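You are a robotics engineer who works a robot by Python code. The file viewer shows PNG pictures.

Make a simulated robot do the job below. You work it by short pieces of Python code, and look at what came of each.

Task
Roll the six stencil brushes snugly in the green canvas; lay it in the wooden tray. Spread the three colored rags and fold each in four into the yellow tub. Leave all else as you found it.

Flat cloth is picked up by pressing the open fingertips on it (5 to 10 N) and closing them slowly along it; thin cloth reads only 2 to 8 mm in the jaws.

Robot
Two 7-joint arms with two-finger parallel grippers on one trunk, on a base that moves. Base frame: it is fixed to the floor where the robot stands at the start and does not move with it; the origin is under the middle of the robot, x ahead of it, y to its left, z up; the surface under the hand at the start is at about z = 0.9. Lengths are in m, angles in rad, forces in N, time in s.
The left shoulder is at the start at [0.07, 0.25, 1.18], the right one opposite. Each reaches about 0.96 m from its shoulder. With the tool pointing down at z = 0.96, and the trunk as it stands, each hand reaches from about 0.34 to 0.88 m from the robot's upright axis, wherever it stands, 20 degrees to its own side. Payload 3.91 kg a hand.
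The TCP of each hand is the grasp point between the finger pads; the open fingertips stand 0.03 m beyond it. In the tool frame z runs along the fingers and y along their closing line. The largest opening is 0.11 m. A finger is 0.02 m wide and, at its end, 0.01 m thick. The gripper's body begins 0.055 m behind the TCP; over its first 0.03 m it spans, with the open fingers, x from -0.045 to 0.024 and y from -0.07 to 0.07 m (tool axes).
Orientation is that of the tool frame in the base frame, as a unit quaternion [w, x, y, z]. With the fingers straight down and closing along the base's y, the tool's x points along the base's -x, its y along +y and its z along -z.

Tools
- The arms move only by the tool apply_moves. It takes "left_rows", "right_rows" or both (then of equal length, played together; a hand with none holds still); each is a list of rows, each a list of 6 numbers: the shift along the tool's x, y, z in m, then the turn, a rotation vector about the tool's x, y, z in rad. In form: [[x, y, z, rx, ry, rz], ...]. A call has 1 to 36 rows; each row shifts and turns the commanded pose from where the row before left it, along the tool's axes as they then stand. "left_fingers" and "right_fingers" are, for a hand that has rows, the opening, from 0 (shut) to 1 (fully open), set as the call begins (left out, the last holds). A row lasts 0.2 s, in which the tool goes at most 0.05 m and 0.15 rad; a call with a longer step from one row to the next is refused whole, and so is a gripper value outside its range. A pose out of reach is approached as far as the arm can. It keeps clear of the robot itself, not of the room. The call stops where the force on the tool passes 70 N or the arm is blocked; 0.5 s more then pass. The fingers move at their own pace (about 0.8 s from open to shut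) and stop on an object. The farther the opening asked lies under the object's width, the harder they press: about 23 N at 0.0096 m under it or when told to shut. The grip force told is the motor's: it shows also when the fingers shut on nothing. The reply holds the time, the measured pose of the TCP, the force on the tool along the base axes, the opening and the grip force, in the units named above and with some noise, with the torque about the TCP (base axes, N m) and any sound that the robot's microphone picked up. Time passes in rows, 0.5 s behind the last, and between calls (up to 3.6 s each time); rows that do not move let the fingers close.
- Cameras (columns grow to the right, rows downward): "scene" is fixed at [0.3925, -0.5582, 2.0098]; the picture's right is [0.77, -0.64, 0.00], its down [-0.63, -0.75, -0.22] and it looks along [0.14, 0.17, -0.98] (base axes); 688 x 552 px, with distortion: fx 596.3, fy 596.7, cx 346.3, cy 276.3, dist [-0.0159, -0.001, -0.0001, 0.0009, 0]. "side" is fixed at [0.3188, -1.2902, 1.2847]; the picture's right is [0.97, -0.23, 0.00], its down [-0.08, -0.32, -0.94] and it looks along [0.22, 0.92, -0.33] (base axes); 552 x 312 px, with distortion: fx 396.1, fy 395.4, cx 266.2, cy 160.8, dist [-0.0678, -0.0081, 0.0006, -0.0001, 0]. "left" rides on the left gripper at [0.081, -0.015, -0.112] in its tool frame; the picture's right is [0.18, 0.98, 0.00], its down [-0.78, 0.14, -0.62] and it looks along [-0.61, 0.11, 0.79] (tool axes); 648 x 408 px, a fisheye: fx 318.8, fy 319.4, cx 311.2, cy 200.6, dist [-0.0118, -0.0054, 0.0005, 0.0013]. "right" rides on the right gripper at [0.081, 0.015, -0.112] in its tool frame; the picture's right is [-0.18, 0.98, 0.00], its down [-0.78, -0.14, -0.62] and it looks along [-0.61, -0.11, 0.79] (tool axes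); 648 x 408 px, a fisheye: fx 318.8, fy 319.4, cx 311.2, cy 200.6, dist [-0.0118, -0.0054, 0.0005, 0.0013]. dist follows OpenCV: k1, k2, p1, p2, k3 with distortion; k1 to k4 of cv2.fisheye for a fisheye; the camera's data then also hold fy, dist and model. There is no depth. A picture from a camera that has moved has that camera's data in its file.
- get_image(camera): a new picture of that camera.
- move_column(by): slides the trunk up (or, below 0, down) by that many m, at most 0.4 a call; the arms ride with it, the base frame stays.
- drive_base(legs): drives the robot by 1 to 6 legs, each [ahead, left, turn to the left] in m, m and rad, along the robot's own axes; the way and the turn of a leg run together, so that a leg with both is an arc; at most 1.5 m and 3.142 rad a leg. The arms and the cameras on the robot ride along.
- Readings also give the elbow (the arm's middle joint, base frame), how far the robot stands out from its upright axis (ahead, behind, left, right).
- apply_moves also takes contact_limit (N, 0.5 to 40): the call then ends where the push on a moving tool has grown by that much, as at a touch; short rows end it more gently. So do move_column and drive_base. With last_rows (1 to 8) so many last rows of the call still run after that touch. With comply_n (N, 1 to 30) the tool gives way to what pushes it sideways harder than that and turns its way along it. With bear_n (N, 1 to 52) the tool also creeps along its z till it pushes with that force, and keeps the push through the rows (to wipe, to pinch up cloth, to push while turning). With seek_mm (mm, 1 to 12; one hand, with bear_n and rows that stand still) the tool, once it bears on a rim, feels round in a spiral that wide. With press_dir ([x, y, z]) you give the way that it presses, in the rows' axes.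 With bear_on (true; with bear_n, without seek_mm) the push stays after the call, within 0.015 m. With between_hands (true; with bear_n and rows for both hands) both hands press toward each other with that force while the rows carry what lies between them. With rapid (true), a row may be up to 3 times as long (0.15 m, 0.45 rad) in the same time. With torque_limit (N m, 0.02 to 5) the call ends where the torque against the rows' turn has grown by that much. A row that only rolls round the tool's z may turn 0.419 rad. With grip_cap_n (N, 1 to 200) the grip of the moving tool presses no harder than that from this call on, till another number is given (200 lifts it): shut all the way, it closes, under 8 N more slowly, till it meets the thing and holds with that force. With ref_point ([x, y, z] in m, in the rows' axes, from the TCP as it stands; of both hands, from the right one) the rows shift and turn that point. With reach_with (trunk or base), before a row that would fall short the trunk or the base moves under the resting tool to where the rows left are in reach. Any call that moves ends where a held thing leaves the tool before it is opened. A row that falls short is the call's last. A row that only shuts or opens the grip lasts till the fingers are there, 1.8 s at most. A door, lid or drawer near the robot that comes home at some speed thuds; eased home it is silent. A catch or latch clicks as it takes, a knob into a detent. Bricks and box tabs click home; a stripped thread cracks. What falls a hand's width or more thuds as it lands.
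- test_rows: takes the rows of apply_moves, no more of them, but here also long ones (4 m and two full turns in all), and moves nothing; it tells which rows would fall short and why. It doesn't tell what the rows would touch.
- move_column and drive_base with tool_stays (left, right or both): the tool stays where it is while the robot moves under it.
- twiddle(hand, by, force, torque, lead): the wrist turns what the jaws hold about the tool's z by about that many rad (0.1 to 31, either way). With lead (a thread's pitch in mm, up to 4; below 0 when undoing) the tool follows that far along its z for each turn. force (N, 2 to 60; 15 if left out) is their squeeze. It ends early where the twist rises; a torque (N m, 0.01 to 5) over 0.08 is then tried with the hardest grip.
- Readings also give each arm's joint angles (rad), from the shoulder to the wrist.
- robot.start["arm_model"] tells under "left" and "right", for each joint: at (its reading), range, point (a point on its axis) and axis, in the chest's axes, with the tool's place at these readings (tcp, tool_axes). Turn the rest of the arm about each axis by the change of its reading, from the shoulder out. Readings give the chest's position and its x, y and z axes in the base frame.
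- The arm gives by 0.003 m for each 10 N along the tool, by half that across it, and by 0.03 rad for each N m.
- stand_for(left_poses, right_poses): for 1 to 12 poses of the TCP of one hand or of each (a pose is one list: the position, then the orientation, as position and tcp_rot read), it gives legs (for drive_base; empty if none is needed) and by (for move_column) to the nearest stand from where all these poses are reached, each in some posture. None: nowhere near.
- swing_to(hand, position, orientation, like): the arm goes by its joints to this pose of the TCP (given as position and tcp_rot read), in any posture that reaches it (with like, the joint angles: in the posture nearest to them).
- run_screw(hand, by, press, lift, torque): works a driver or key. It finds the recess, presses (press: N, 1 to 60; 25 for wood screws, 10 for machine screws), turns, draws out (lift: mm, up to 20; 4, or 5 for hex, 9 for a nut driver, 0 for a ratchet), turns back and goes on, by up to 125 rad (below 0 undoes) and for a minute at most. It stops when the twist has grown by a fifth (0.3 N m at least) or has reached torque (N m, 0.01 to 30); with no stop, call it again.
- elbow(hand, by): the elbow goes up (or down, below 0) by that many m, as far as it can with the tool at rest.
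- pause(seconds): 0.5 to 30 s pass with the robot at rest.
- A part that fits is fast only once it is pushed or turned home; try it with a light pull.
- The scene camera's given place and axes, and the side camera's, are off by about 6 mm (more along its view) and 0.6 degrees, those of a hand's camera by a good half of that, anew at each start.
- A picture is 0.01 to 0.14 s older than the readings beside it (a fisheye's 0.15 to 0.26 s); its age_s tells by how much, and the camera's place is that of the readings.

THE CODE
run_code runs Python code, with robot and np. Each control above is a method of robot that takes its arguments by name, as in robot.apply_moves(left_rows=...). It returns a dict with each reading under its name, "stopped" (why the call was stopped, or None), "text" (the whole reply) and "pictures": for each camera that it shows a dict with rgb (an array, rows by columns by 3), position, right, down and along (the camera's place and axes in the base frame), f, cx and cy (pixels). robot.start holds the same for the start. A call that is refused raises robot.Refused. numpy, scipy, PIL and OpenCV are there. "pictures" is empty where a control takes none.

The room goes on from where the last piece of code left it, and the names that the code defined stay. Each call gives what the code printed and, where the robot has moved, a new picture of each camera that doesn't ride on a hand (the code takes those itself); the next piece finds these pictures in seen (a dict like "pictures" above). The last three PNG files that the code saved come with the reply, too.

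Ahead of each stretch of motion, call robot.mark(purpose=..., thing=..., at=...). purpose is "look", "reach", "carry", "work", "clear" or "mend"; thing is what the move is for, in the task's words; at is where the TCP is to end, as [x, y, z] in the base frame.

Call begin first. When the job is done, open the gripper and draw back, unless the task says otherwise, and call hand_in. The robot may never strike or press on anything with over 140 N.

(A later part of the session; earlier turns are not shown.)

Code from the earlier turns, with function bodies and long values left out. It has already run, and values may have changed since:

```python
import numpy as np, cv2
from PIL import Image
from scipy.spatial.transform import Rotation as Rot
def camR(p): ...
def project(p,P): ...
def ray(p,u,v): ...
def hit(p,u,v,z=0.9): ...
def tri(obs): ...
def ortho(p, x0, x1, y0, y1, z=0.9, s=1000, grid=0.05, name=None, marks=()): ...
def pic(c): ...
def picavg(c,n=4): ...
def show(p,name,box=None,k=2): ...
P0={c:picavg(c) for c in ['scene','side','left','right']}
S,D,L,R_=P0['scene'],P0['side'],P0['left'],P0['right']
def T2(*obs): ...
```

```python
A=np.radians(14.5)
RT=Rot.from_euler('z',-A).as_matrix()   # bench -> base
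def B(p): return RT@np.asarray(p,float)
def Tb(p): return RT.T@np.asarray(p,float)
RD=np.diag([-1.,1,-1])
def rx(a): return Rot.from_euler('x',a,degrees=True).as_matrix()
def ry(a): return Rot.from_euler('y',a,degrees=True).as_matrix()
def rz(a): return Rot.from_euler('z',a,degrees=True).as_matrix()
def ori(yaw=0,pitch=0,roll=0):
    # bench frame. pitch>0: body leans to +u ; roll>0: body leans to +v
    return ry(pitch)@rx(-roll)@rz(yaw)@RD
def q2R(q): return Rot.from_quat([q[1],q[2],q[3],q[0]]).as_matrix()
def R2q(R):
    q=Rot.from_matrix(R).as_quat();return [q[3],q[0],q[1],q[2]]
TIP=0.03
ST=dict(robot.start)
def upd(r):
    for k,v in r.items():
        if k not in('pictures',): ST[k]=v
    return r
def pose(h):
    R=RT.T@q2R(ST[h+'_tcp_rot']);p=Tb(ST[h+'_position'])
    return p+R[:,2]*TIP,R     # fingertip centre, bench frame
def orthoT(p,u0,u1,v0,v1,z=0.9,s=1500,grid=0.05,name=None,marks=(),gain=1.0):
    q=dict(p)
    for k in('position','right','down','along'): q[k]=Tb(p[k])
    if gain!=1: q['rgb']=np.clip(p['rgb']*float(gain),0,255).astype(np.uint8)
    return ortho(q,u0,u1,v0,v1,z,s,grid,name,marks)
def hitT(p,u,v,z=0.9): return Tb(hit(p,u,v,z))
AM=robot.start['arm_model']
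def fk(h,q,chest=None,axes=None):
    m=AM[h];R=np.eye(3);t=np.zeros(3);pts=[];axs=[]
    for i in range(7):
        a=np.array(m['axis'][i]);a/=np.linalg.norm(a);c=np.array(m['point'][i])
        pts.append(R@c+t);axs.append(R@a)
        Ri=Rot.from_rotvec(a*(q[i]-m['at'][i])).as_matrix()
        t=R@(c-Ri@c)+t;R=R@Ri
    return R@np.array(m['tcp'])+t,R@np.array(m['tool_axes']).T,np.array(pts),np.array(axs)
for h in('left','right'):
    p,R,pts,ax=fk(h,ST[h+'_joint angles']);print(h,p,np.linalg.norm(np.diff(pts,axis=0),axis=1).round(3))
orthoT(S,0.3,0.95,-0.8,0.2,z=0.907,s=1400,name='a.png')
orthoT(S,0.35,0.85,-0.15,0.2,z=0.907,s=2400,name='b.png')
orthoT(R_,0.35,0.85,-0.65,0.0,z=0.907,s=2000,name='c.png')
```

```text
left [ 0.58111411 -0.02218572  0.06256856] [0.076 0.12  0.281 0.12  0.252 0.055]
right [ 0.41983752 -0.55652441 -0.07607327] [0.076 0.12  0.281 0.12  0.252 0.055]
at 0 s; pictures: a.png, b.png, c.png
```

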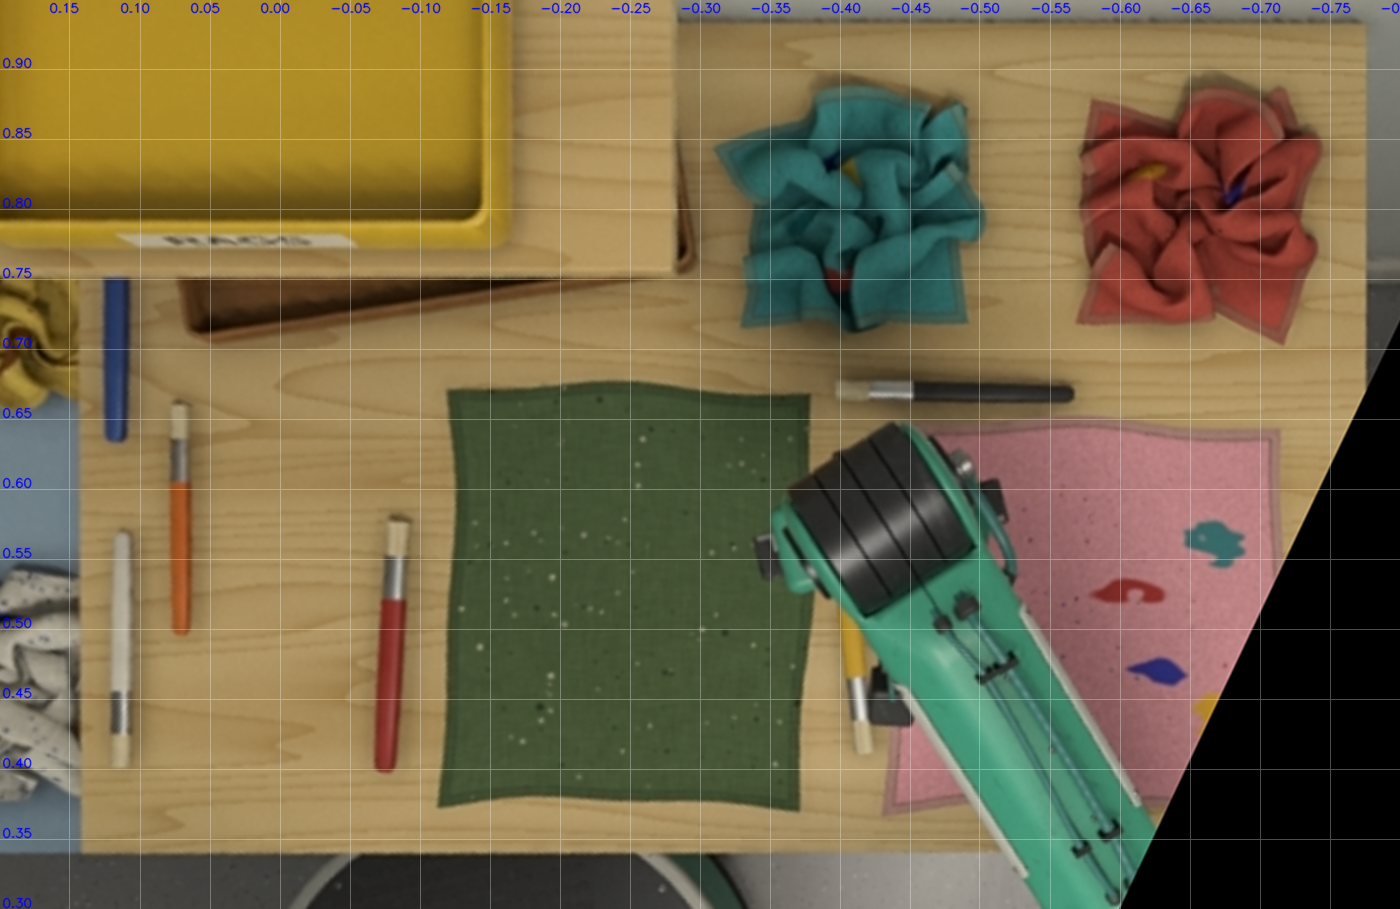

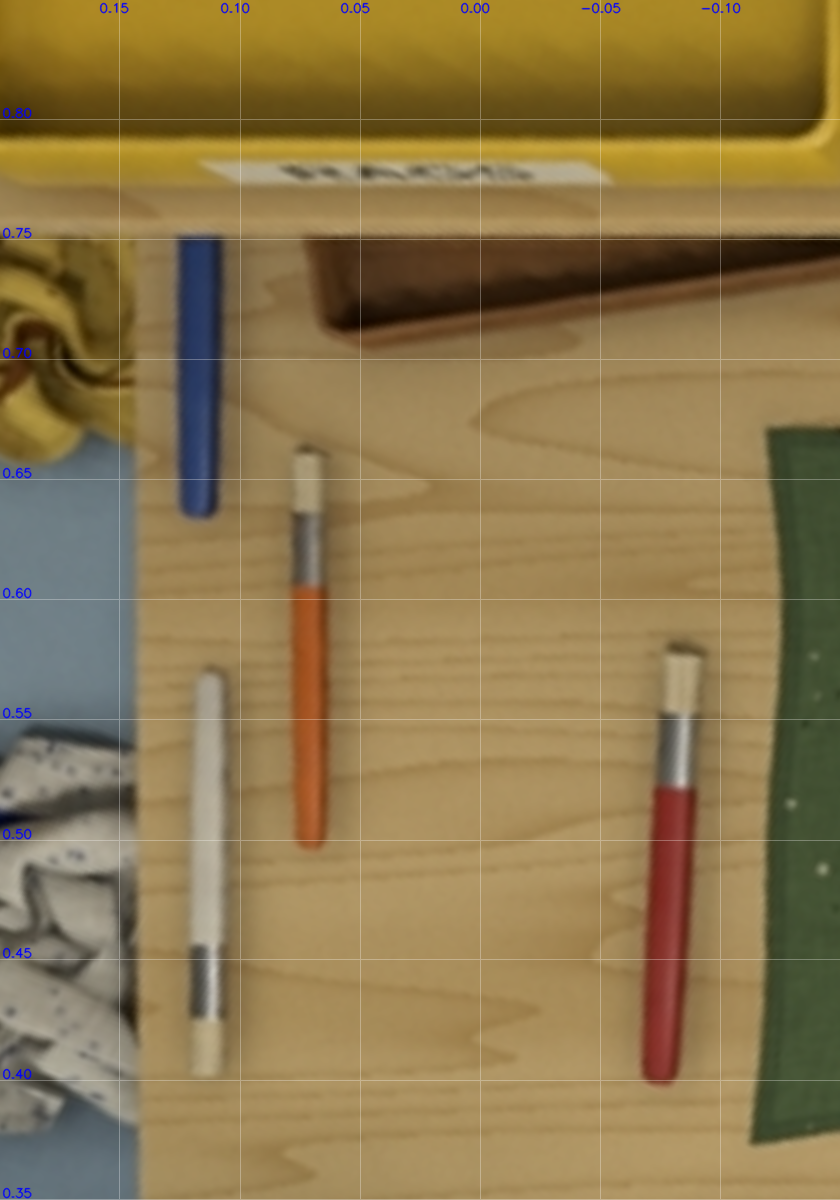

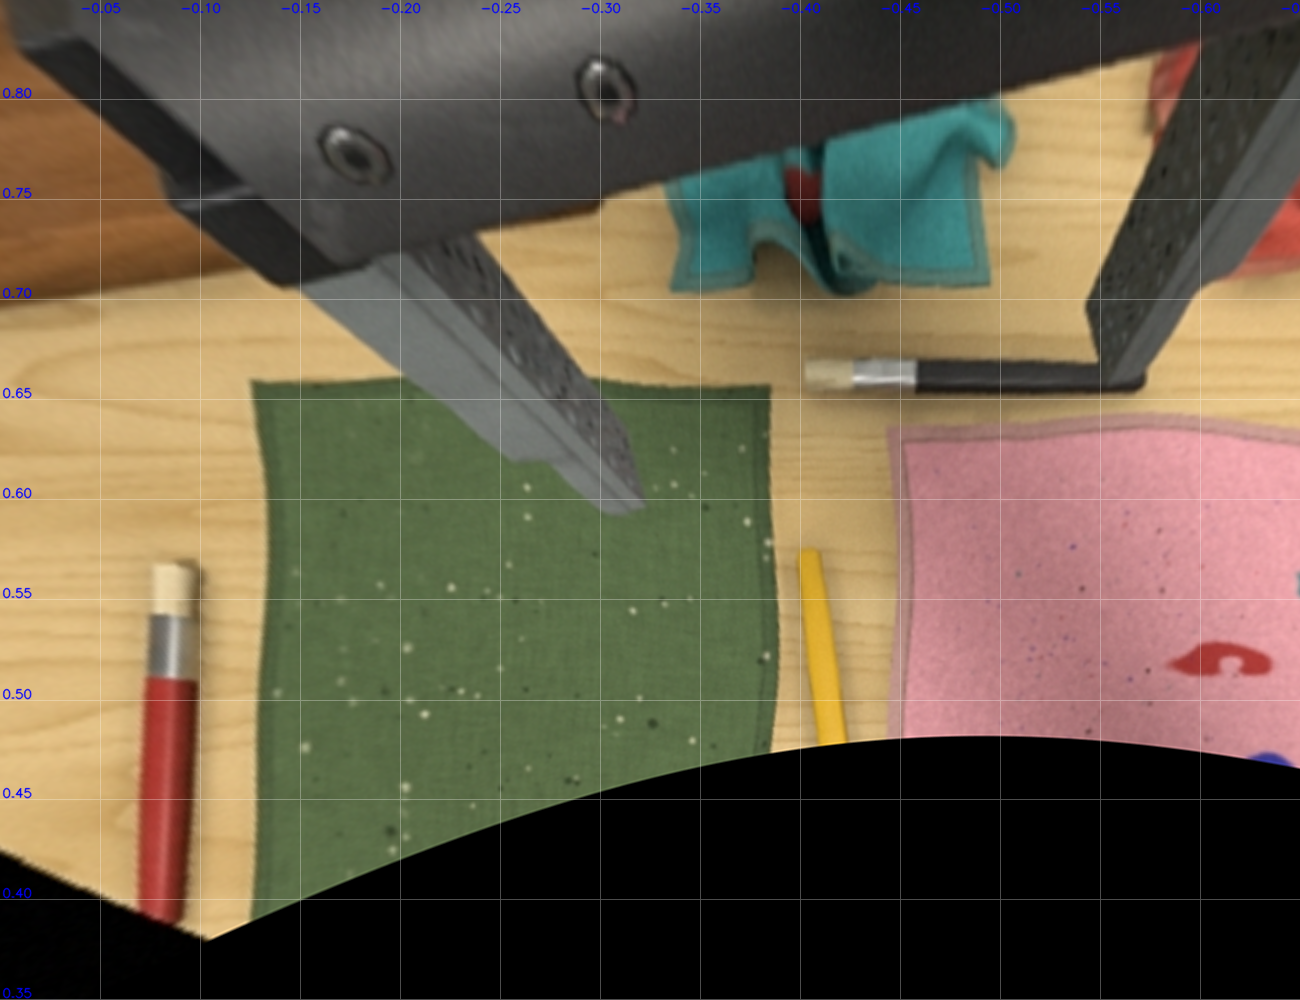

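```python
def leg_to(u,v,head=-A):
    x,y,h=ST['robot x, y, heading']
    t=B([u,v,0]);d=np.array([t[0]-x,t[1]-y]);c,s=np.cos(h),np.sin(h)
    d=np.array([c*d[0]+s*d[1],-s*d[0]+c*d[1]]);th=head-h
    if abs(th)>1e-4:
        M=np.array([[np.sin(th),-(1-np.cos(th))],[1-np.cos(th),np.sin(th)]])/th
        d=np.linalg.solve(M,d)
    return [float(d[0]),float(d[1]),float(th)]
def mark(purpose,thing,at): robot.mark(purpose=purpose,thing=thing,at=[float(x) for x in B(at)])
def status():
    for h in('left','right'):
        p,R=pose(h)
        print(h,'tip',p.round(4),'z',R[:,2].round(2),'y',R[:,1].round(2),'F',Tb(ST[h+'_wrist_force']).round(1),'w',ST[h+'_grip_width'],'gf',ST[h+'_gripper_force'],'elb',Tb(ST[h+'_elbow']).round(2),'q',np.round(ST[h+'_joint angles'],2))
    x,y,hh=ST['robot x, y, heading'];print('base',Tb([x,y,0])[:2].round(3),round(np.degrees(hh+A),1),'chest z',ST['chest position'][2],'t',ST['time'],'stopped',ST['stopped'])
lg=leg_to(-0.01,-0.25);print(lg)
mark('reach','stencil brushes',[0.575,-0.28,1.237])
r=upd(robot.drive_base(legs=[lg]));print(r['text']);status()
```

```text
[-0.04629282084443352, -0.25062603186780297, -0.2560727415391778]
time: 2.5
left_position: [0.488, -0.418, 1.2376]
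left_tcp_rot: [0.001, 0.125, 0.992, -0.003]
left_wrist_force: [0.1, -0.1, -0.1]
left_ft_torque: [0.02, 0.01, 0.0]
left_grip_width: 0.1101
left_gripper_force: 0.0
left_joint angles: [2.084, 0.182, -1.663, 1.318, -1.084, 1.691, -1.998]
left_elbow: [0.4031, -0.056, 1.373]
right_position: [0.1991, -0.8957, 1.0991]
right_tcp_rot: [-0.003, 0.122, 0.993, 0.003]
right_wrist_force: [-0.2, 0.2, -0.1]
right_ft_torque: [-0.03, -0.02, 0.01]
right_grip_width: 0.1101
right_gripper_force: 0.1
right_joint angles: [-0.01, 1.513, 0.36, 1.892, 1.632, -1.923, 0.316]
right_elbow: [-0.1511, -0.8979, 1.164]
trunk travel left (down, up): [-0.615, 0.325]
robot x, y, heading: [-0.0729, -0.248, -0.253]
stands out: [0.64, 0.29, 0.37, 0.72]
chest position: [-0.0729, -0.2495, 1.1798]
chest axes: [[0.9689, -0.2475, -0.0033], [0.2475, 0.9689, 0.0018], [0.0028, -0.0025, 1.0]]
left tip [ 0.5772 -0.2827  1.2076] z [ 0.   -0.01 -1.  ] y [-0.    1.   -0.01] F [ 0.1 -0.1 -0.1] w 0.1101 gf 0.0 elb [0.4  0.05 1.37] q [ 2.08  0.18 -1.66  1.32 -1.08  1.69 -2.  ]
right tip [ 0.4168 -0.8172  1.0691] z [-0.01  0.01 -1.  ] y [-0.01  1.    0.01] F [-0.2  0.1 -0.1] w 0.1101 gf 0.1 elb [ 0.08 -0.91  1.16] q [-0.01  1.51  0.36  1.89  1.63 -1.92  0.32]
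base [-0.008 -0.258] 0.0 chest z 1.1798 t 2.5 stopped None
at 3 s; pictures: scene, side
```

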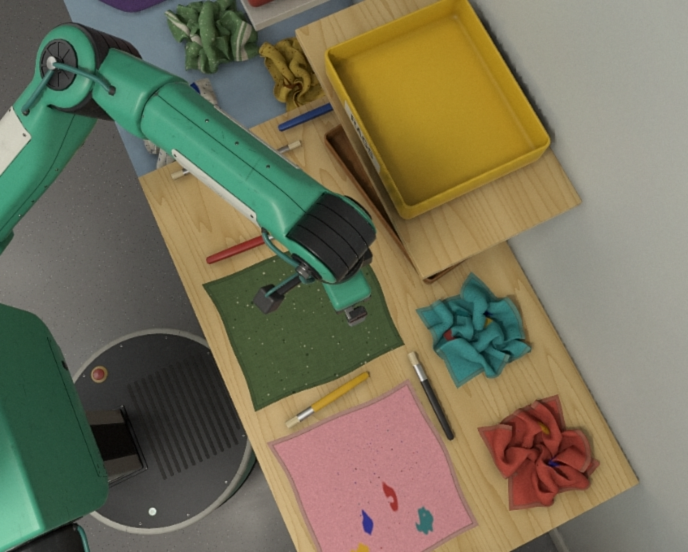

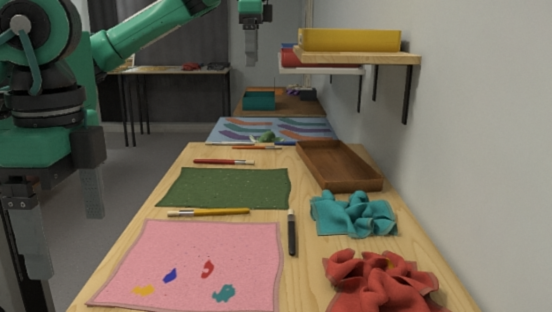

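```python
from scipy.optimize import least_squares
def chestT():
    C=np.array(ST['chest axes']).T
    return Tb(ST['chest position']),RT.T@C
def fkT(h,q,dz=0,dc=(0,0)):
    c,C=chestT();c=c+np.array([dc[0],dc[1],dz])
    p,R,pts,ax=fk(h,q)
    R=C@R;return c+C@p+R[:,2]*TIP,R,c+pts@C.T
def ik(h,tip,R,q0,dz=0,dc=(0,0),wreg=0.01):
    lim=np.array(AM[h]['range']);q0=np.clip(q0,lim[:,0]+.03,lim[:,1]-.03)
    def f(q):
        p,Rq,_=fkT(h,q,dz,dc)
        return np.r_[(p-tip)*10,Rot.from_matrix(R.T@Rq).as_rotvec()*2,wreg*(q-q0)]
    s=least_squares(f,q0,bounds=(lim[:,0]+.02,lim[:,1]-.02))
    e=f(s.x);return s.x,np.linalg.norm(e[:3])/10,np.linalg.norm(e[3:6])/2
for h in('left','right'):
    print(h,fkT(h,ST[h+'_joint angles'])[0].round(4),pose(h)[0].round(4))
def chain(h,q,seq,dz=0):
    for n,p,R in seq:
        q,e,er=ik(h,np.array(p),R,q,dz)
        print(f'{n:12s}',q.round(2),round(e,3),round(er,3),'elb',fkT(h,q,dz)[2][3].round(2))
    return q
seqL=[('red',[.49,-.08,.9],ori(0)),('mid',[.48,-.15,.95],ori(-45)),('place',[.47,-.245,.9],ori(-90)),('back',[.47,-.185,.9],ori(-90,-50)),('v',[.47,-.185,.9],ori(-90,0)),('fwd',[.47,-.185,.9],ori(-90,50)),('v',[.47,-.185,.9],ori(-90,0)),('mid',[.48,-.15,.95],ori(-45)),('blue',[.71,.115,.9],ori(0,-25))]
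seqR=[('yel',[.49,-.41,.9],ori(0)),('mid',[.48,-.35,.95],ori(45)),('place',[.47,-.245,.9],ori(90)),('back',[.47,-.305,.9],ori(90,-50)),('v',[.47,-.305,.9],ori(90,0)),('fwd',[.47,-.305,.9],ori(90,50))]
for dz in(0,0.12):
    print('dz',dz)
    chain('left',np.array(ST['left_joint angles']),seqL,dz);print()
    chain('left',np.array([1.0,1.0,-0.7,1.8,2.0,-1.7,1.0]),seqL,dz);print()
    chain('right',np.array(ST['right_joint angles']),seqR,dz);print()
P1={c:picavg(c) for c in ['scene','side','left','right']}
show(P1['left'],'a.png');show(P1['right'],'b.png')
```

```text
left [ 0.5733 -0.2803  1.2104] [ 0.5772 -0.2827  1.2076]
right [ 0.4133 -0.8149  1.0719] [ 0.4168 -0.8172  1.0691]
dz 0
red          [ 1.75  0.74 -1.96  2.02 -1.56  1.27 -1.89] 0.0 0.0 elb [0.36 0.25 1.23]
mid          [ 1.79  0.59 -1.86  2.01 -1.47  1.35 -2.55] 0.0 0.0 elb [0.39 0.2  1.25]
place        [ 1.83  0.28 -2.02  1.97 -1.57  1.15 -2.98] 0.01 0.118 elb [0.44 0.09 1.27]
back         [ 1.74  0.31 -2.22  2.36 -2.63  1.57 -2.42] 0.0 0.0 elb [0.44 0.1  1.23]
v            [ 2.    0.34 -2.23  2.09 -1.57  0.97 -2.98] 0.012 0.147 elb [0.41 0.11 1.33]
fwd          [ 1.06  0.39 -1.13  1.59 -1.23  1.99 -2.98] 0.046 0.39 elb [0.39 0.13 1.  ]
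v            [ 1.99  0.34 -2.23  2.09 -1.57  0.97 -2.98] 0.012 0.147 elb [0.41 0.11 1.33]
mid          [ 2.09  0.46 -2.21  2.01 -1.28  1.05 -2.61] 0.0 0.0 elb [0.38 0.16 1.35]
blue         [ 1.95  0.8  -2.39  1.55 -1.6   0.71 -2.36] 0.0 0.0 elb [0.33 0.27 1.27]

red          [ 1.06  0.72 -1.11  2.02  1.27 -1.82  1.17] 0.0 0.0 elb [0.33 0.24 1.03]
mid          [ 1.2   0.56 -1.16  2.01  1.36 -1.88  0.57] 0.0 0.0 elb [0.38 0.19 1.06]
place        [ 1.21  0.35 -1.33  1.9   1.28 -1.78 -0.1 ] 0.0 0.0 elb [0.42 0.11 1.05]
back         [ 1.18  0.52 -1.69  2.36  0.25 -1.8   0.16] 0.0 0.0 elb [0.38 0.18 1.04]
v            [ 1.15  0.49 -1.25  1.99  1.27 -1.81 -0.18] 0.0 0.0 elb [0.39 0.17 1.04]
fwd          [ 1.24  0.35 -1.41  1.36  2.03 -1.99 -0.42] 0.0 0.0 elb [0.42 0.11 1.06]
v            [ 1.28  0.52 -1.4   1.99  1.35 -1.69 -0.14] 0.0 0.0 elb [0.4  0.18 1.08]
mid          [ 1.32  0.6  -1.3   2.01  1.43 -1.77  0.59] 0.0 0.0 elb [0.39 0.2  1.1 ]
blue         [ 1.2   0.93 -1.23  1.55  1.1  -1.24  0.62] 0.0 0.0 elb [0.3  0.3  1.09]

yel          [ 0.9   0.59 -0.92  2.01  1.14 -1.99  1.15] 0.0 0.0 elb [ 0.34 -0.72  0.98]
mid          [ 1.1   0.49 -1.05  2.    1.29 -1.99  0.56] 0.0 0.0 elb [ 0.39 -0.68  1.03]
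place        [ 1.14  0.28 -1.26  1.87  1.21 -1.86 -0.1 ] 0.0 0.0 elb [ 0.42 -0.6   1.02]
back         [ 1.14  0.45 -1.65  2.32  0.24 -1.84  0.14] 0.0 0.0 elb [ 0.39 -0.66  1.02]
v            [ 1.09  0.42 -1.19  1.96  1.22 -1.88 -0.16] 0.0 0.0 elb [ 0.39 -0.65  1.01]
fwd          [ 1.22  0.3  -1.39  1.34  2.02 -1.99 -0.39] 0.0 0.0 elb [ 0.42 -0.61  1.05]

dz 0.12
red          [ 1.56  0.68 -2.05  1.92 -1.77  1.12 -1.86] 0.0 0.0 elb [0.38 0.23 1.29]
mid          [ 1.64  0.54 -2.01  1.95 -1.67  1.18 -2.51] 0.0 0.0 elb [0.41 0.18 1.31]
place        [ 1.84  0.06 -2.4   1.85 -1.57  0.73 -2.98] 0.005 0.069 elb [0.45 0.   1.39]
back         [ 1.63  0.1  -2.51  2.16 -2.79  1.48 -2.15] 0.0 0.0 elb [0.46 0.02 1.31]
v            [ 1.93  0.1  -2.55  1.94 -1.6   0.59 -2.98] 0.005 0.073 elb [0.44 0.02 1.42]
fwd          [ 0.89  0.34 -1.14  1.52 -1.49  1.99 -2.98] 0.061 0.526 elb [0.36 0.11 1.07]
v            [ 1.93  0.1  -2.55  1.94 -1.6   0.59 -2.98] 0.005 0.073 elb [0.44 0.02 1.42]
mid          [ 2.03  0.22 -2.54  1.95 -1.32  0.65 -2.56] 0.0 0.0 elb [0.42 0.07 1.46]
blue         [ 1.79  0.66 -2.55  1.43 -1.68  0.46 -2.22] 0.0 0.0 elb [0.37 0.23 1.35]

red          [ 0.88  0.71 -1.2   1.92  1.06 -1.63  1.09] 0.0 0.0 elb [0.3  0.24 1.11]
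mid          [ 1.04  0.58 -1.29  1.95  1.15 -1.7   0.49] 0.0 0.0 elb [0.36 0.2  1.13]
place        [ 1.08  0.36 -1.48  1.8   1.1  -1.59 -0.16] 0.0 0.0 elb [0.39 0.12 1.12]
back         [ 0.97  0.53 -1.8   2.16 -0.02 -1.63  0.19] 0.0 0.0 elb [0.35 0.18 1.1 ]
v            [ 0.99  0.5  -1.37  1.89  1.06 -1.63 -0.25] 0.0 0.0 elb [0.36 0.17 1.11]
fwd          [ 1.02  0.28 -1.33  1.19  1.75 -1.99 -0.59] 0.0 0.0 elb [0.39 0.08 1.1 ]
v            [ 0.97  0.5  -1.35  1.89  1.05 -1.65 -0.26] 0.0 0.0 elb [0.36 0.17 1.1 ]
mid          [ 0.94  0.55 -1.17  1.95  1.08 -1.79  0.45] 0.0 0.0 elb [0.34 0.19 1.1 ]
blue         [ 0.85  0.8  -0.96  1.43  0.88 -1.16  0.53] 0.0 0.0 elb [0.28 0.27 1.12]

yel          [ 0.51  0.42 -0.69  1.91  0.7  -1.99  0.85] 0.0 0.0 elb [ 0.25 -0.66  0.98]
mid          [ 0.73  0.41 -0.92  1.94  0.9  -1.99  0.34] 0.0 0.0 elb [ 0.32 -0.65  1.03]
place        [ 0.83  0.25 -1.18  1.77  0.88 -1.82 -0.29] 0.0 0.0 elb [ 0.35 -0.59  1.04]
back         [ 0.74  0.48 -1.55  2.13 -0.13 -1.65 -0.02] 0.0 0.0 elb [ 0.3  -0.68  1.03]
v            [ 0.78  0.38 -1.12  1.86  0.88 -1.83 -0.35] 0.0 0.0 elb [ 0.33 -0.64  1.04]
fwd          [ 1.01  0.23 -1.31  1.16  1.73 -1.99 -0.57] 0.0 0.0 elb [ 0.39 -0.58  1.09]
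at 3 s; pictures: a.png, b.png
```

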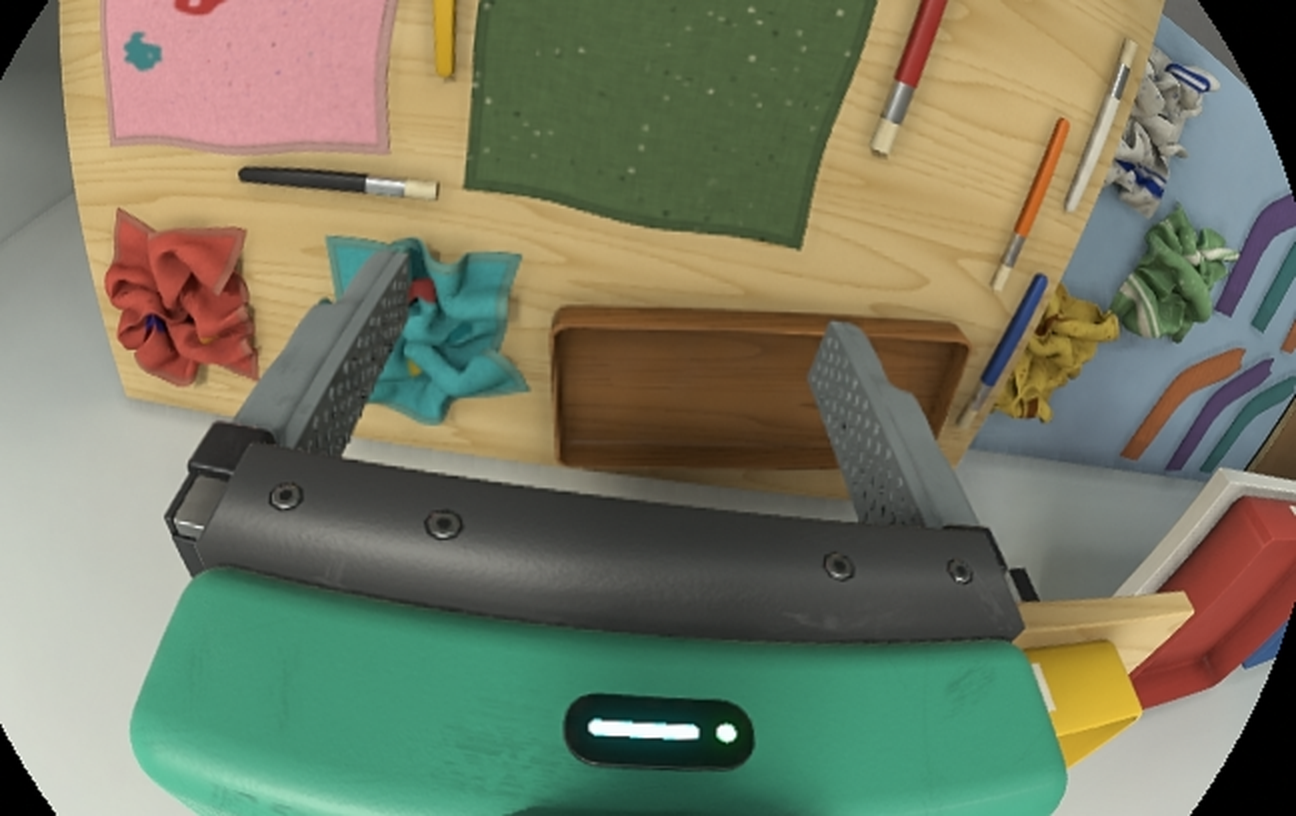

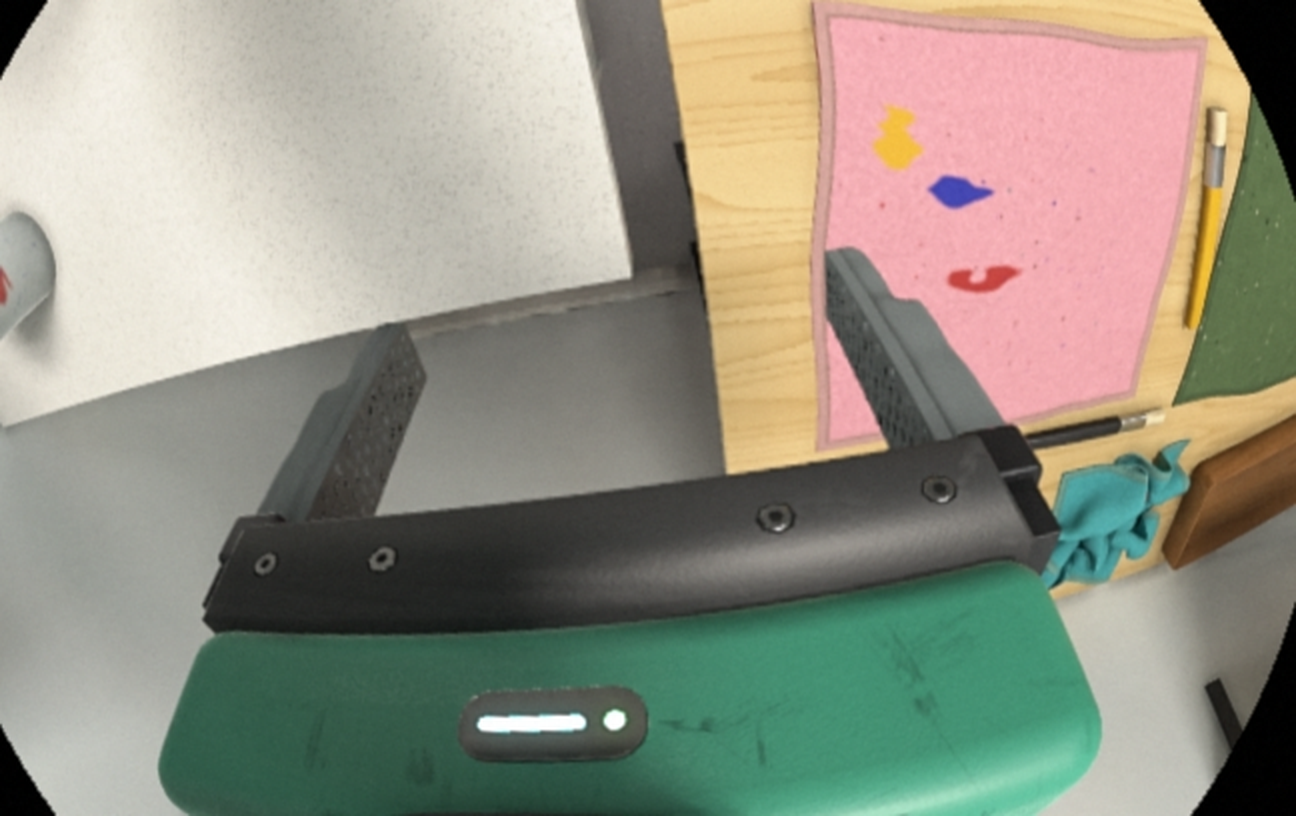

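```python
from scipy.interpolate import PchipInterpolator
from scipy.spatial.transform import Slerp
CMD={h:None for h in('left','right')}
def cur(h):
    return CMD[h] if CMD[h] is not None else pose(h)
def plan(h,wps,step=0.04,rstep=0.125,start=None):
    p0,R0=start if start is not None else cur(h)
    P=[p0];Rs=[R0]
    for w in wps:
        p,R=(w if isinstance(w,tuple) else (w,None))
        P.append(np.array(p,float));Rs.append(Rs[-1] if R is None else R)
    P=np.array(P);s=[0]
    for i in range(1,len(P)):
        a=Rot.from_matrix(Rs[i-1].T@Rs[i]).magnitude()
        s.append(s[-1]+max(np.linalg.norm(P[i]-P[i-1])/step,a/rstep,1e-3))
    s=np.array(s)
    f=PchipInterpolator(s,P) if len(P)>2 else (lambda t:P[0]+(P[1]-P[0])*t/s[-1])
    sl=Slerp(s,Rot.from_matrix(np.array(Rs)))
    return (lambda x:(np.array(f(min(x,1)*s[-1])),sl(min(x,1)*s[-1]).as_matrix())),s[-1]
def ease(n):
    w=np.ones(n)
    if n>=4: w[0]=.55;w[-1]=.4;w[-2]=.85
    return np.cumsum(w)/w.sum()
def torows(start,poses):
    p,R=start;p=p-R[:,2]*TIP;rows=[]
    for q,Q in poses:
        q=q-Q[:,2]*TIP
        rows.append([float(x) for x in np.r_[R.T@(q-p),Rot.from_matrix(R.T@Q).as_rotvec()]]);p,R=q,Q
    return rows
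def okrows(rows):
    a=np.array(rows);return np.linalg.norm(a[:,:3],axis=1).max()<0.0495 and np.linalg.norm(a[:,3:],axis=1).max()<0.148
def build(L=None,R=None,step=0.04,rstep=0.125,n=None):
    pl={h:plan(h,w,step,rstep) for h,w in(('left',L),('right',R)) if w is not None}
    if n is None: n=max(1,int(np.ceil(max(v[1] for v in pl.values())+0.6)))
    while True:
        ps={h:[v[0](x) for x in ease(n)] for h,v in pl.items()}
        rows={h:torows(cur(h),ps[h]) for h in ps}
        if all(okrows(r) for r in rows.values()): return rows,ps
        n+=1
W=0.11
def play(ps,lf=None,rf=None,hold=0,pre=0,test=False,quiet=False,**kw):
    a={}
    for h in ps: a[h+'_rows']=[[0.]*6]*pre+torows(cur(h),ps[h])+[[0.]*6]*hold
    if test:
        r=robot.test_rows(**a);print(r['text']);return r
    if lf is not None: a['left_fingers']=float(np.clip(lf/W,0,1))
    if rf is not None: a['right_fingers']=float(np.clip(rf/W,0,1))
    r=upd(robot.apply_moves(**a,**kw))
    for h in ps:
        CMD[h]=ps[h][-1];m=pose(h)
        e=m[0]-CMD[h][0];er=Rot.from_matrix(m[1]@CMD[h][1].T).as_rotvec()
        if not quiet: print(h,'tip',m[0].round(4),'err',(e*1000).round(1),np.degrees(er).round(1),'F',Tb(ST[h+'_wrist_force']).round(1),'w',ST[h+'_grip_width'],'gf',ST[h+'_gripper_force'])
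        if r['stopped'] or 'bear_n' in kw or np.linalg.norm(e)>0.004 or np.linalg.norm(er)>0.03: CMD[h]=None
    extra=[l for l in r['text'].split('\n') if not any(l.startswith(k) for k in('time','left_','right_','trunk','robot x','stands','chest'))]
    if r['stopped'] or extra: print('STOP:',r['stopped'],extra)
    return r
def go(L=None,R=None,lf=None,rf=None,step=0.04,rstep=0.125,n=None,**kw):
    rows,ps=build(L,R,step,rstep,n)
    return play(ps,lf,rf,**kw)
def fingers(lf=None,rf=None,n=1,**kw):
    ps={h:[cur(h)]*n for h,f in(('left',lf),('right',rf)) if f is not None}
    return play(ps,lf,rf,**kw)
qL=np.array(ST['left_joint angles'])
tgt=np.array([0.485,-0.083,1.02])
q1,e,er=ik('left',tgt,ori(-2.5),np.array([1.6,0.85,-1.5,2.0,1.6,-1.7,1.2]));print(q1.round(2),e,er)
for t in np.linspace(0,1,11):
    p,R,pts=fkT('left',qL+(q1-qL)*t)
    cam=p-R[:,2]*TIP+R@np.array([0.081,-0.015,-0.112])
    print(round(t,1),'tip',p.round(2),'wrist',pts[5].round(2),'elb',pts[3].round(2),'cam',cam.round(2))
orthoT(P1['left'],0.35,0.95,-0.8,0.2,z=0.907,s=1400,name='a.png')
orthoT(P1['scene'],0.3,0.95,-0.8,0.2,z=0.907,s=1400,name='b.png')
orthoT(P1['right'],0.3,0.95,-1.2,-0.2,z=0.907,s=1400,name='c.png')
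```

```text
[ 1.62  0.78 -1.46  2.04  1.67 -1.68  1.22] 2.7821655207530943e-07 9.132961578771588e-07
0.0 tip [ 0.57 -0.28  1.21] wrist [ 0.57 -0.28  1.43] elb [0.4  0.05 1.37] cam [ 0.49 -0.29  1.35]
0.1 tip [ 0.54 -0.35  1.21] wrist [ 0.57 -0.26  1.41] elb [0.41 0.07 1.36] cam [ 0.49 -0.32  1.37]
0.2 tip [ 0.52 -0.4   1.25] wrist [ 0.57 -0.24  1.39] elb [0.41 0.09 1.34] cam [ 0.51 -0.33  1.4 ]
0.3 tip [ 0.53 -0.42  1.31] wrist [ 0.57 -0.22  1.37] elb [0.41 0.12 1.32] cam [ 0.56 -0.31  1.42]
0.4 tip [ 0.57 -0.42  1.35] wrist [ 0.56 -0.2   1.35] elb [0.41 0.14 1.3 ] cam [ 0.62 -0.27  1.41]
0.5 tip [ 0.63 -0.38  1.35] wrist [ 0.55 -0.18  1.33] elb [0.41 0.16 1.28] cam [ 0.66 -0.22  1.35]
0.6 tip [ 0.68 -0.33  1.31] wrist [ 0.54 -0.16  1.31] elb [0.4  0.18 1.26] cam [ 0.65 -0.17  1.27]
0.7 tip [ 0.69 -0.27  1.23] wrist [ 0.53 -0.14  1.29] elb [0.39 0.2  1.24] cam [ 0.6  -0.14  1.2 ]
0.8 tip [ 0.66 -0.21  1.13] wrist [ 0.52 -0.12  1.27] elb [0.38 0.22 1.23] cam [ 0.53 -0.12  1.16]
0.9 tip [ 0.59 -0.15  1.06] wrist [ 0.5  -0.1   1.26] elb [0.37 0.24 1.21] cam [ 0.46 -0.11  1.15]
1.0 tip [ 0.49 -0.08  1.02] wrist [ 0.49 -0.08  1.24] elb [0.35 0.26 1.2 ] cam [ 0.4  -0.09  1.16]
at 3 s; pictures: a.png, b.png, c.png
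```

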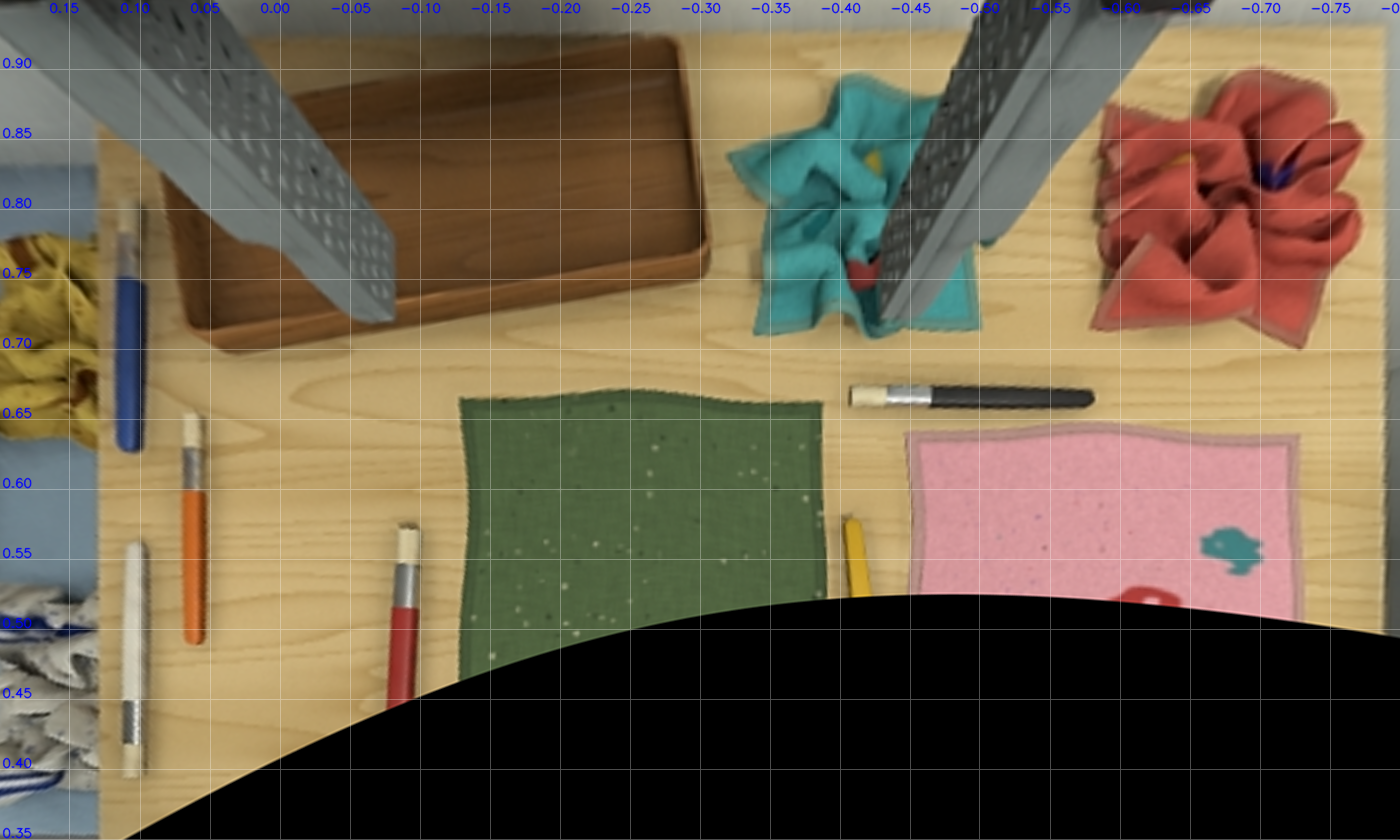

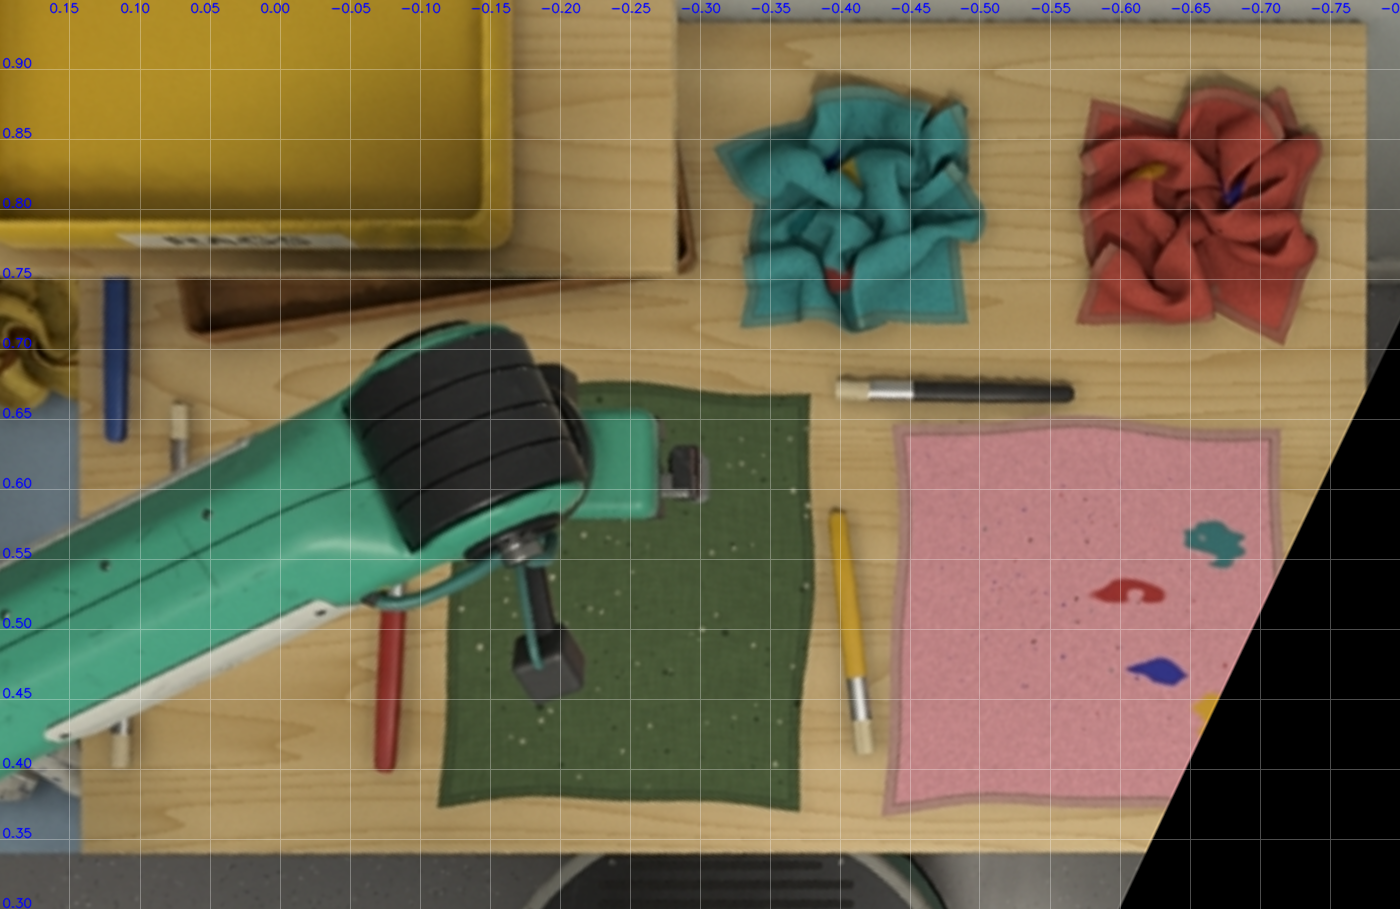

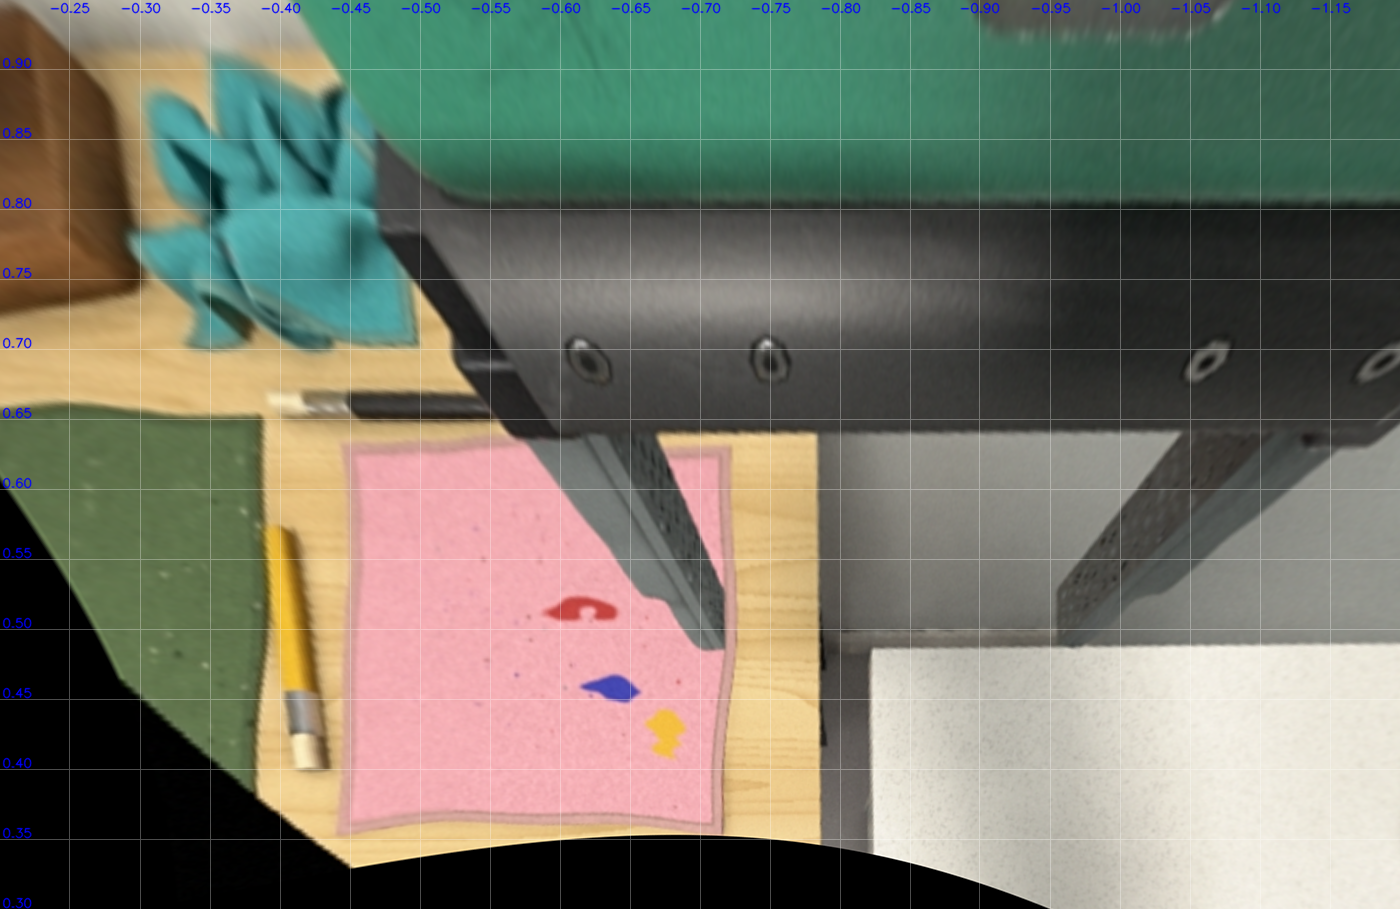

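```python
def swingcheck(h,qa,qb,verbose=False):
    um=0;zm=9
    for t in np.linspace(0,1,21):
        p,R,pts=fkT(h,qa+(qb-qa)*t)
        tcp=p-R[:,2]*TIP
        pp=[tcp+R@np.array(x) for x in([0,.065,.03],[0,-.065,.03],[-.045,.08,-.07],[-.045,-.08,-.07],[0.11,0,-.112])]
        um=max(um,max(x[0] for x in pp));zm=min(zm,min(x[2] for x in pp))
        if verbose and round(t*20)%2==0: print(round(t,2),p.round(2),pts[5].round(2))
    return round(um,3),round(zm,3)
for st in([0.45,-0.2,1.12],[0.42,-0.2,1.12],[0.42,-0.15,1.08]):
  qa,e,er=ik('left',np.array(st),ori(0),qL)
  for en in([0.45,-0.085,1.02],[0.42,-0.085,1.02]):
    qb,e,er=ik('left',np.array(en),ori(-2),np.array([1.6,0.85,-1.5,2.0,1.6,-1.7,1.2]))
    print(st,en,qa.round(2),qb.round(2),swingcheck('left',qa,qb))
```

```text
[0.45, -0.2, 1.12] [0.45, -0.085, 1.02] [ 2.07  0.49 -1.7   1.95 -1.12  1.52 -1.72] [ 1.62  0.81 -1.45  2.14  1.68 -1.68  1.31] (np.float64(0.649), np.float64(1.02))
[0.45, -0.2, 1.12] [0.42, -0.085, 1.02] [ 2.07  0.49 -1.7   1.95 -1.12  1.52 -1.72] [ 1.63  0.83 -1.45  2.23  1.7  -1.68  1.37] (np.float64(0.623), np.float64(1.02))
[0.42, -0.2, 1.12] [0.45, -0.085, 1.02] [ 2.09  0.5  -1.68  2.03 -1.1   1.5  -1.65] [ 1.62  0.81 -1.45  2.14  1.68 -1.68  1.31] (np.float64(0.64), np.float64(1.02))
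[0.42, -0.2, 1.12] [0.42, -0.085, 1.02] [ 2.09  0.5  -1.68  2.03 -1.1   1.5  -1.65] [ 1.63  0.83 -1.45  2.23  1.7  -1.68  1.37] (np.float64(0.613), np.float64(1.02))
[0.42, -0.15, 1.08] [0.45, -0.085, 1.02] [ 2.04  0.63 -1.73  2.13 -1.19  1.48 -1.69] [ 1.62  0.81 -1.45  2.14  1.68 -1.68  1.31] (np.float64(0.638), np.float64(1.02))
[0.42, -0.15, 1.08] [0.42, -0.085, 1.02] [ 2.04  0.63 -1.73  2.13 -1.19  1.48 -1.69] [ 1.63  0.83 -1.45  2.23  1.7  -1.68  1.37] (np.float64(0.61), np.float64(1.02))
at 3 s; pictures: none, as the robot has not moved
```

```python
mark('reach','red stencil brush',[0.43,-0.087,1.05])
go(L=[([0.43,-0.19,1.11],ori(0))],lf=0.04)
qa=np.array(ST['left_joint angles'])
en=np.array([0.43,-0.087,1.02])
qb,e,er=ik('left',en,ori(-2.5),np.array([1.62,0.83,-1.45,2.2,1.7,-1.68,1.35]))
chk=swingcheck('left',qa,qb);print(qa,qb.round(2),chk)
def swing(h,tip,R,like):
    r=upd(robot.swing_to(hand=h,position=[float(x) for x in B(np.array(tip)-R[:,2]*TIP)],orientation=[float(x) for x in R2q(RT@R)],like=[float(x) for x in like]))
    CMD[h]=None;print(r['stopped']);return r
if chk[0]<0.64:
    swing('left',en,ori(-2.5),qb)
status()
```

```text
left tip [ 0.4283 -0.1888  1.1114] err [-1.7  1.2  1.4] [0.2 0.  0.1] F [0.2 0.1 0.1] w 0.0402 gf 0.2
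STOP: None ["left joints allow a turn about the tool's z of: [1.396, -5.411]"]
[ 2.079  0.529 -1.695  2.044 -1.122  1.501 -1.672] [ 1.62  0.81 -1.45  2.2   1.7  -1.68  1.35] (np.float64(0.622), np.float64(1.02))
None
left tip [ 0.4294 -0.0869  1.0205] z [-0.  0. -1.] y [0.04 1.   0.  ] F [ 0.1 -0.2  0. ] w 0.0402 gf 0.0 elb [0.34 0.27 1.19] q [ 1.6   0.82 -1.43  2.21  1.68 -1.69  1.36]
right tip [ 0.4169 -0.8175  1.0687] z [-0.01  0.01 -1.  ] y [-0.01  1.    0.01] F [ 0.1 -0.3  0.2] w 0.1101 gf 0.0 elb [ 0.08 -0.91  1.16] q [ 0.    1.5   0.35  1.89  1.62 -1.92  0.31]
base [-0.009 -0.258] 0.0 chest z 1.1838 t 9.7 stopped None
at 10 s; pictures: scene, side
```

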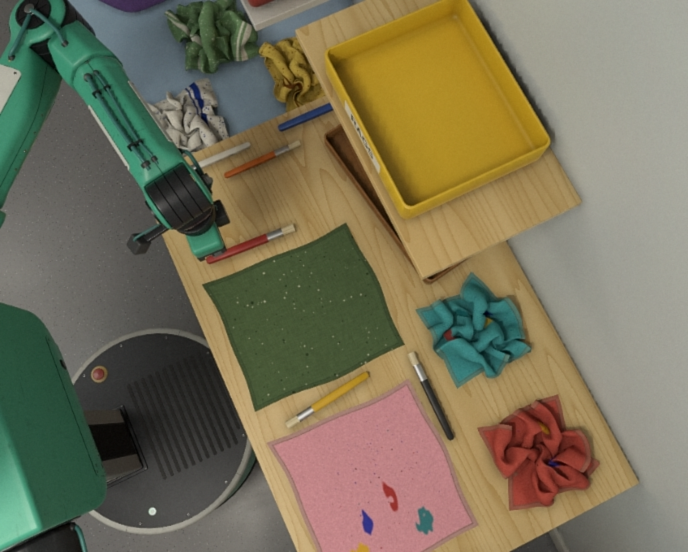

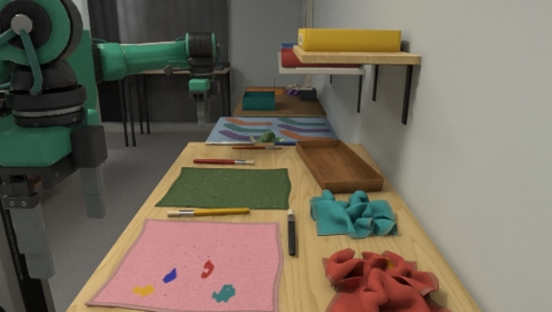

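```python
VIEWS=[('left',P1['left']),('right',P1['right'])]
VIEWS.append(('left',picavg('left')))
SC=picavg('scene',8);SD=picavg('side',8)
mark('reach','red and yellow stencil brushes',[0.483,-0.087,0.98])
go(L=[([0.483,-0.087,0.95],ori(-2.8))],R=[([0.47,-0.55,1.01],ori(4)),([0.49,-0.413,0.95],ori(6.6))],rf=0.04)
pl,pr=picavg('left'),picavg('right');VIEWS+=[('left',pl),('right',pr)]
orthoT(pl,0.38,0.68,-0.25,0.15,z=0.907,s=2500,grid=0.02,name='a.png')
orthoT(pr,0.38,0.70,-0.6,-0.22,z=0.907,s=2500,grid=0.02,name='b.png')
show(pl,'c.png');status()
```

```text
left tip [ 0.4846 -0.0873  0.95  ] err [ 1.6 -0.3  0. ] [-0.1 -0.2 -0.1] F [-0.1  0.1  0.1] w 0.0402 gf 0.1
right tip [ 0.4884 -0.4121  0.9514] err [-1.6  0.9  1.4] [0.2 0.2 0.1] F [0.3 0.1 0.3] w 0.0398 gf 0.1
STOP: None ["left joints allow a turn about the tool's z of: [4.189, -1.745]", "right joints allow a turn about the tool's z of: [1.745, -4.014]"]
left tip [ 0.4846 -0.0873  0.95  ] z [ 0. -0. -1.] y [ 0.05  1.   -0.  ] F [-0.1  0.1  0.1] w 0.0402 gf 0.1 elb [0.35 0.26 1.16] q [ 1.48  0.78 -1.5   2.07  1.51 -1.6   1.23]
right tip [ 0.4884 -0.4121  0.9514] z [-0.  0. -1.] y [-0.12  0.99  0.  ] F [0.3 0.1 0.3] w 0.0398 gf 0.1 elb [ 0.36 -0.71  1.35] q [-1.03  2.56  0.88  2.05  1.83 -1.06  1.12]
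base [-0.008 -0.258] 0.0 chest z 1.1847 t 13.3 stopped None
at 13 s; pictures: scene, side, a.png, b.png, c.png
```

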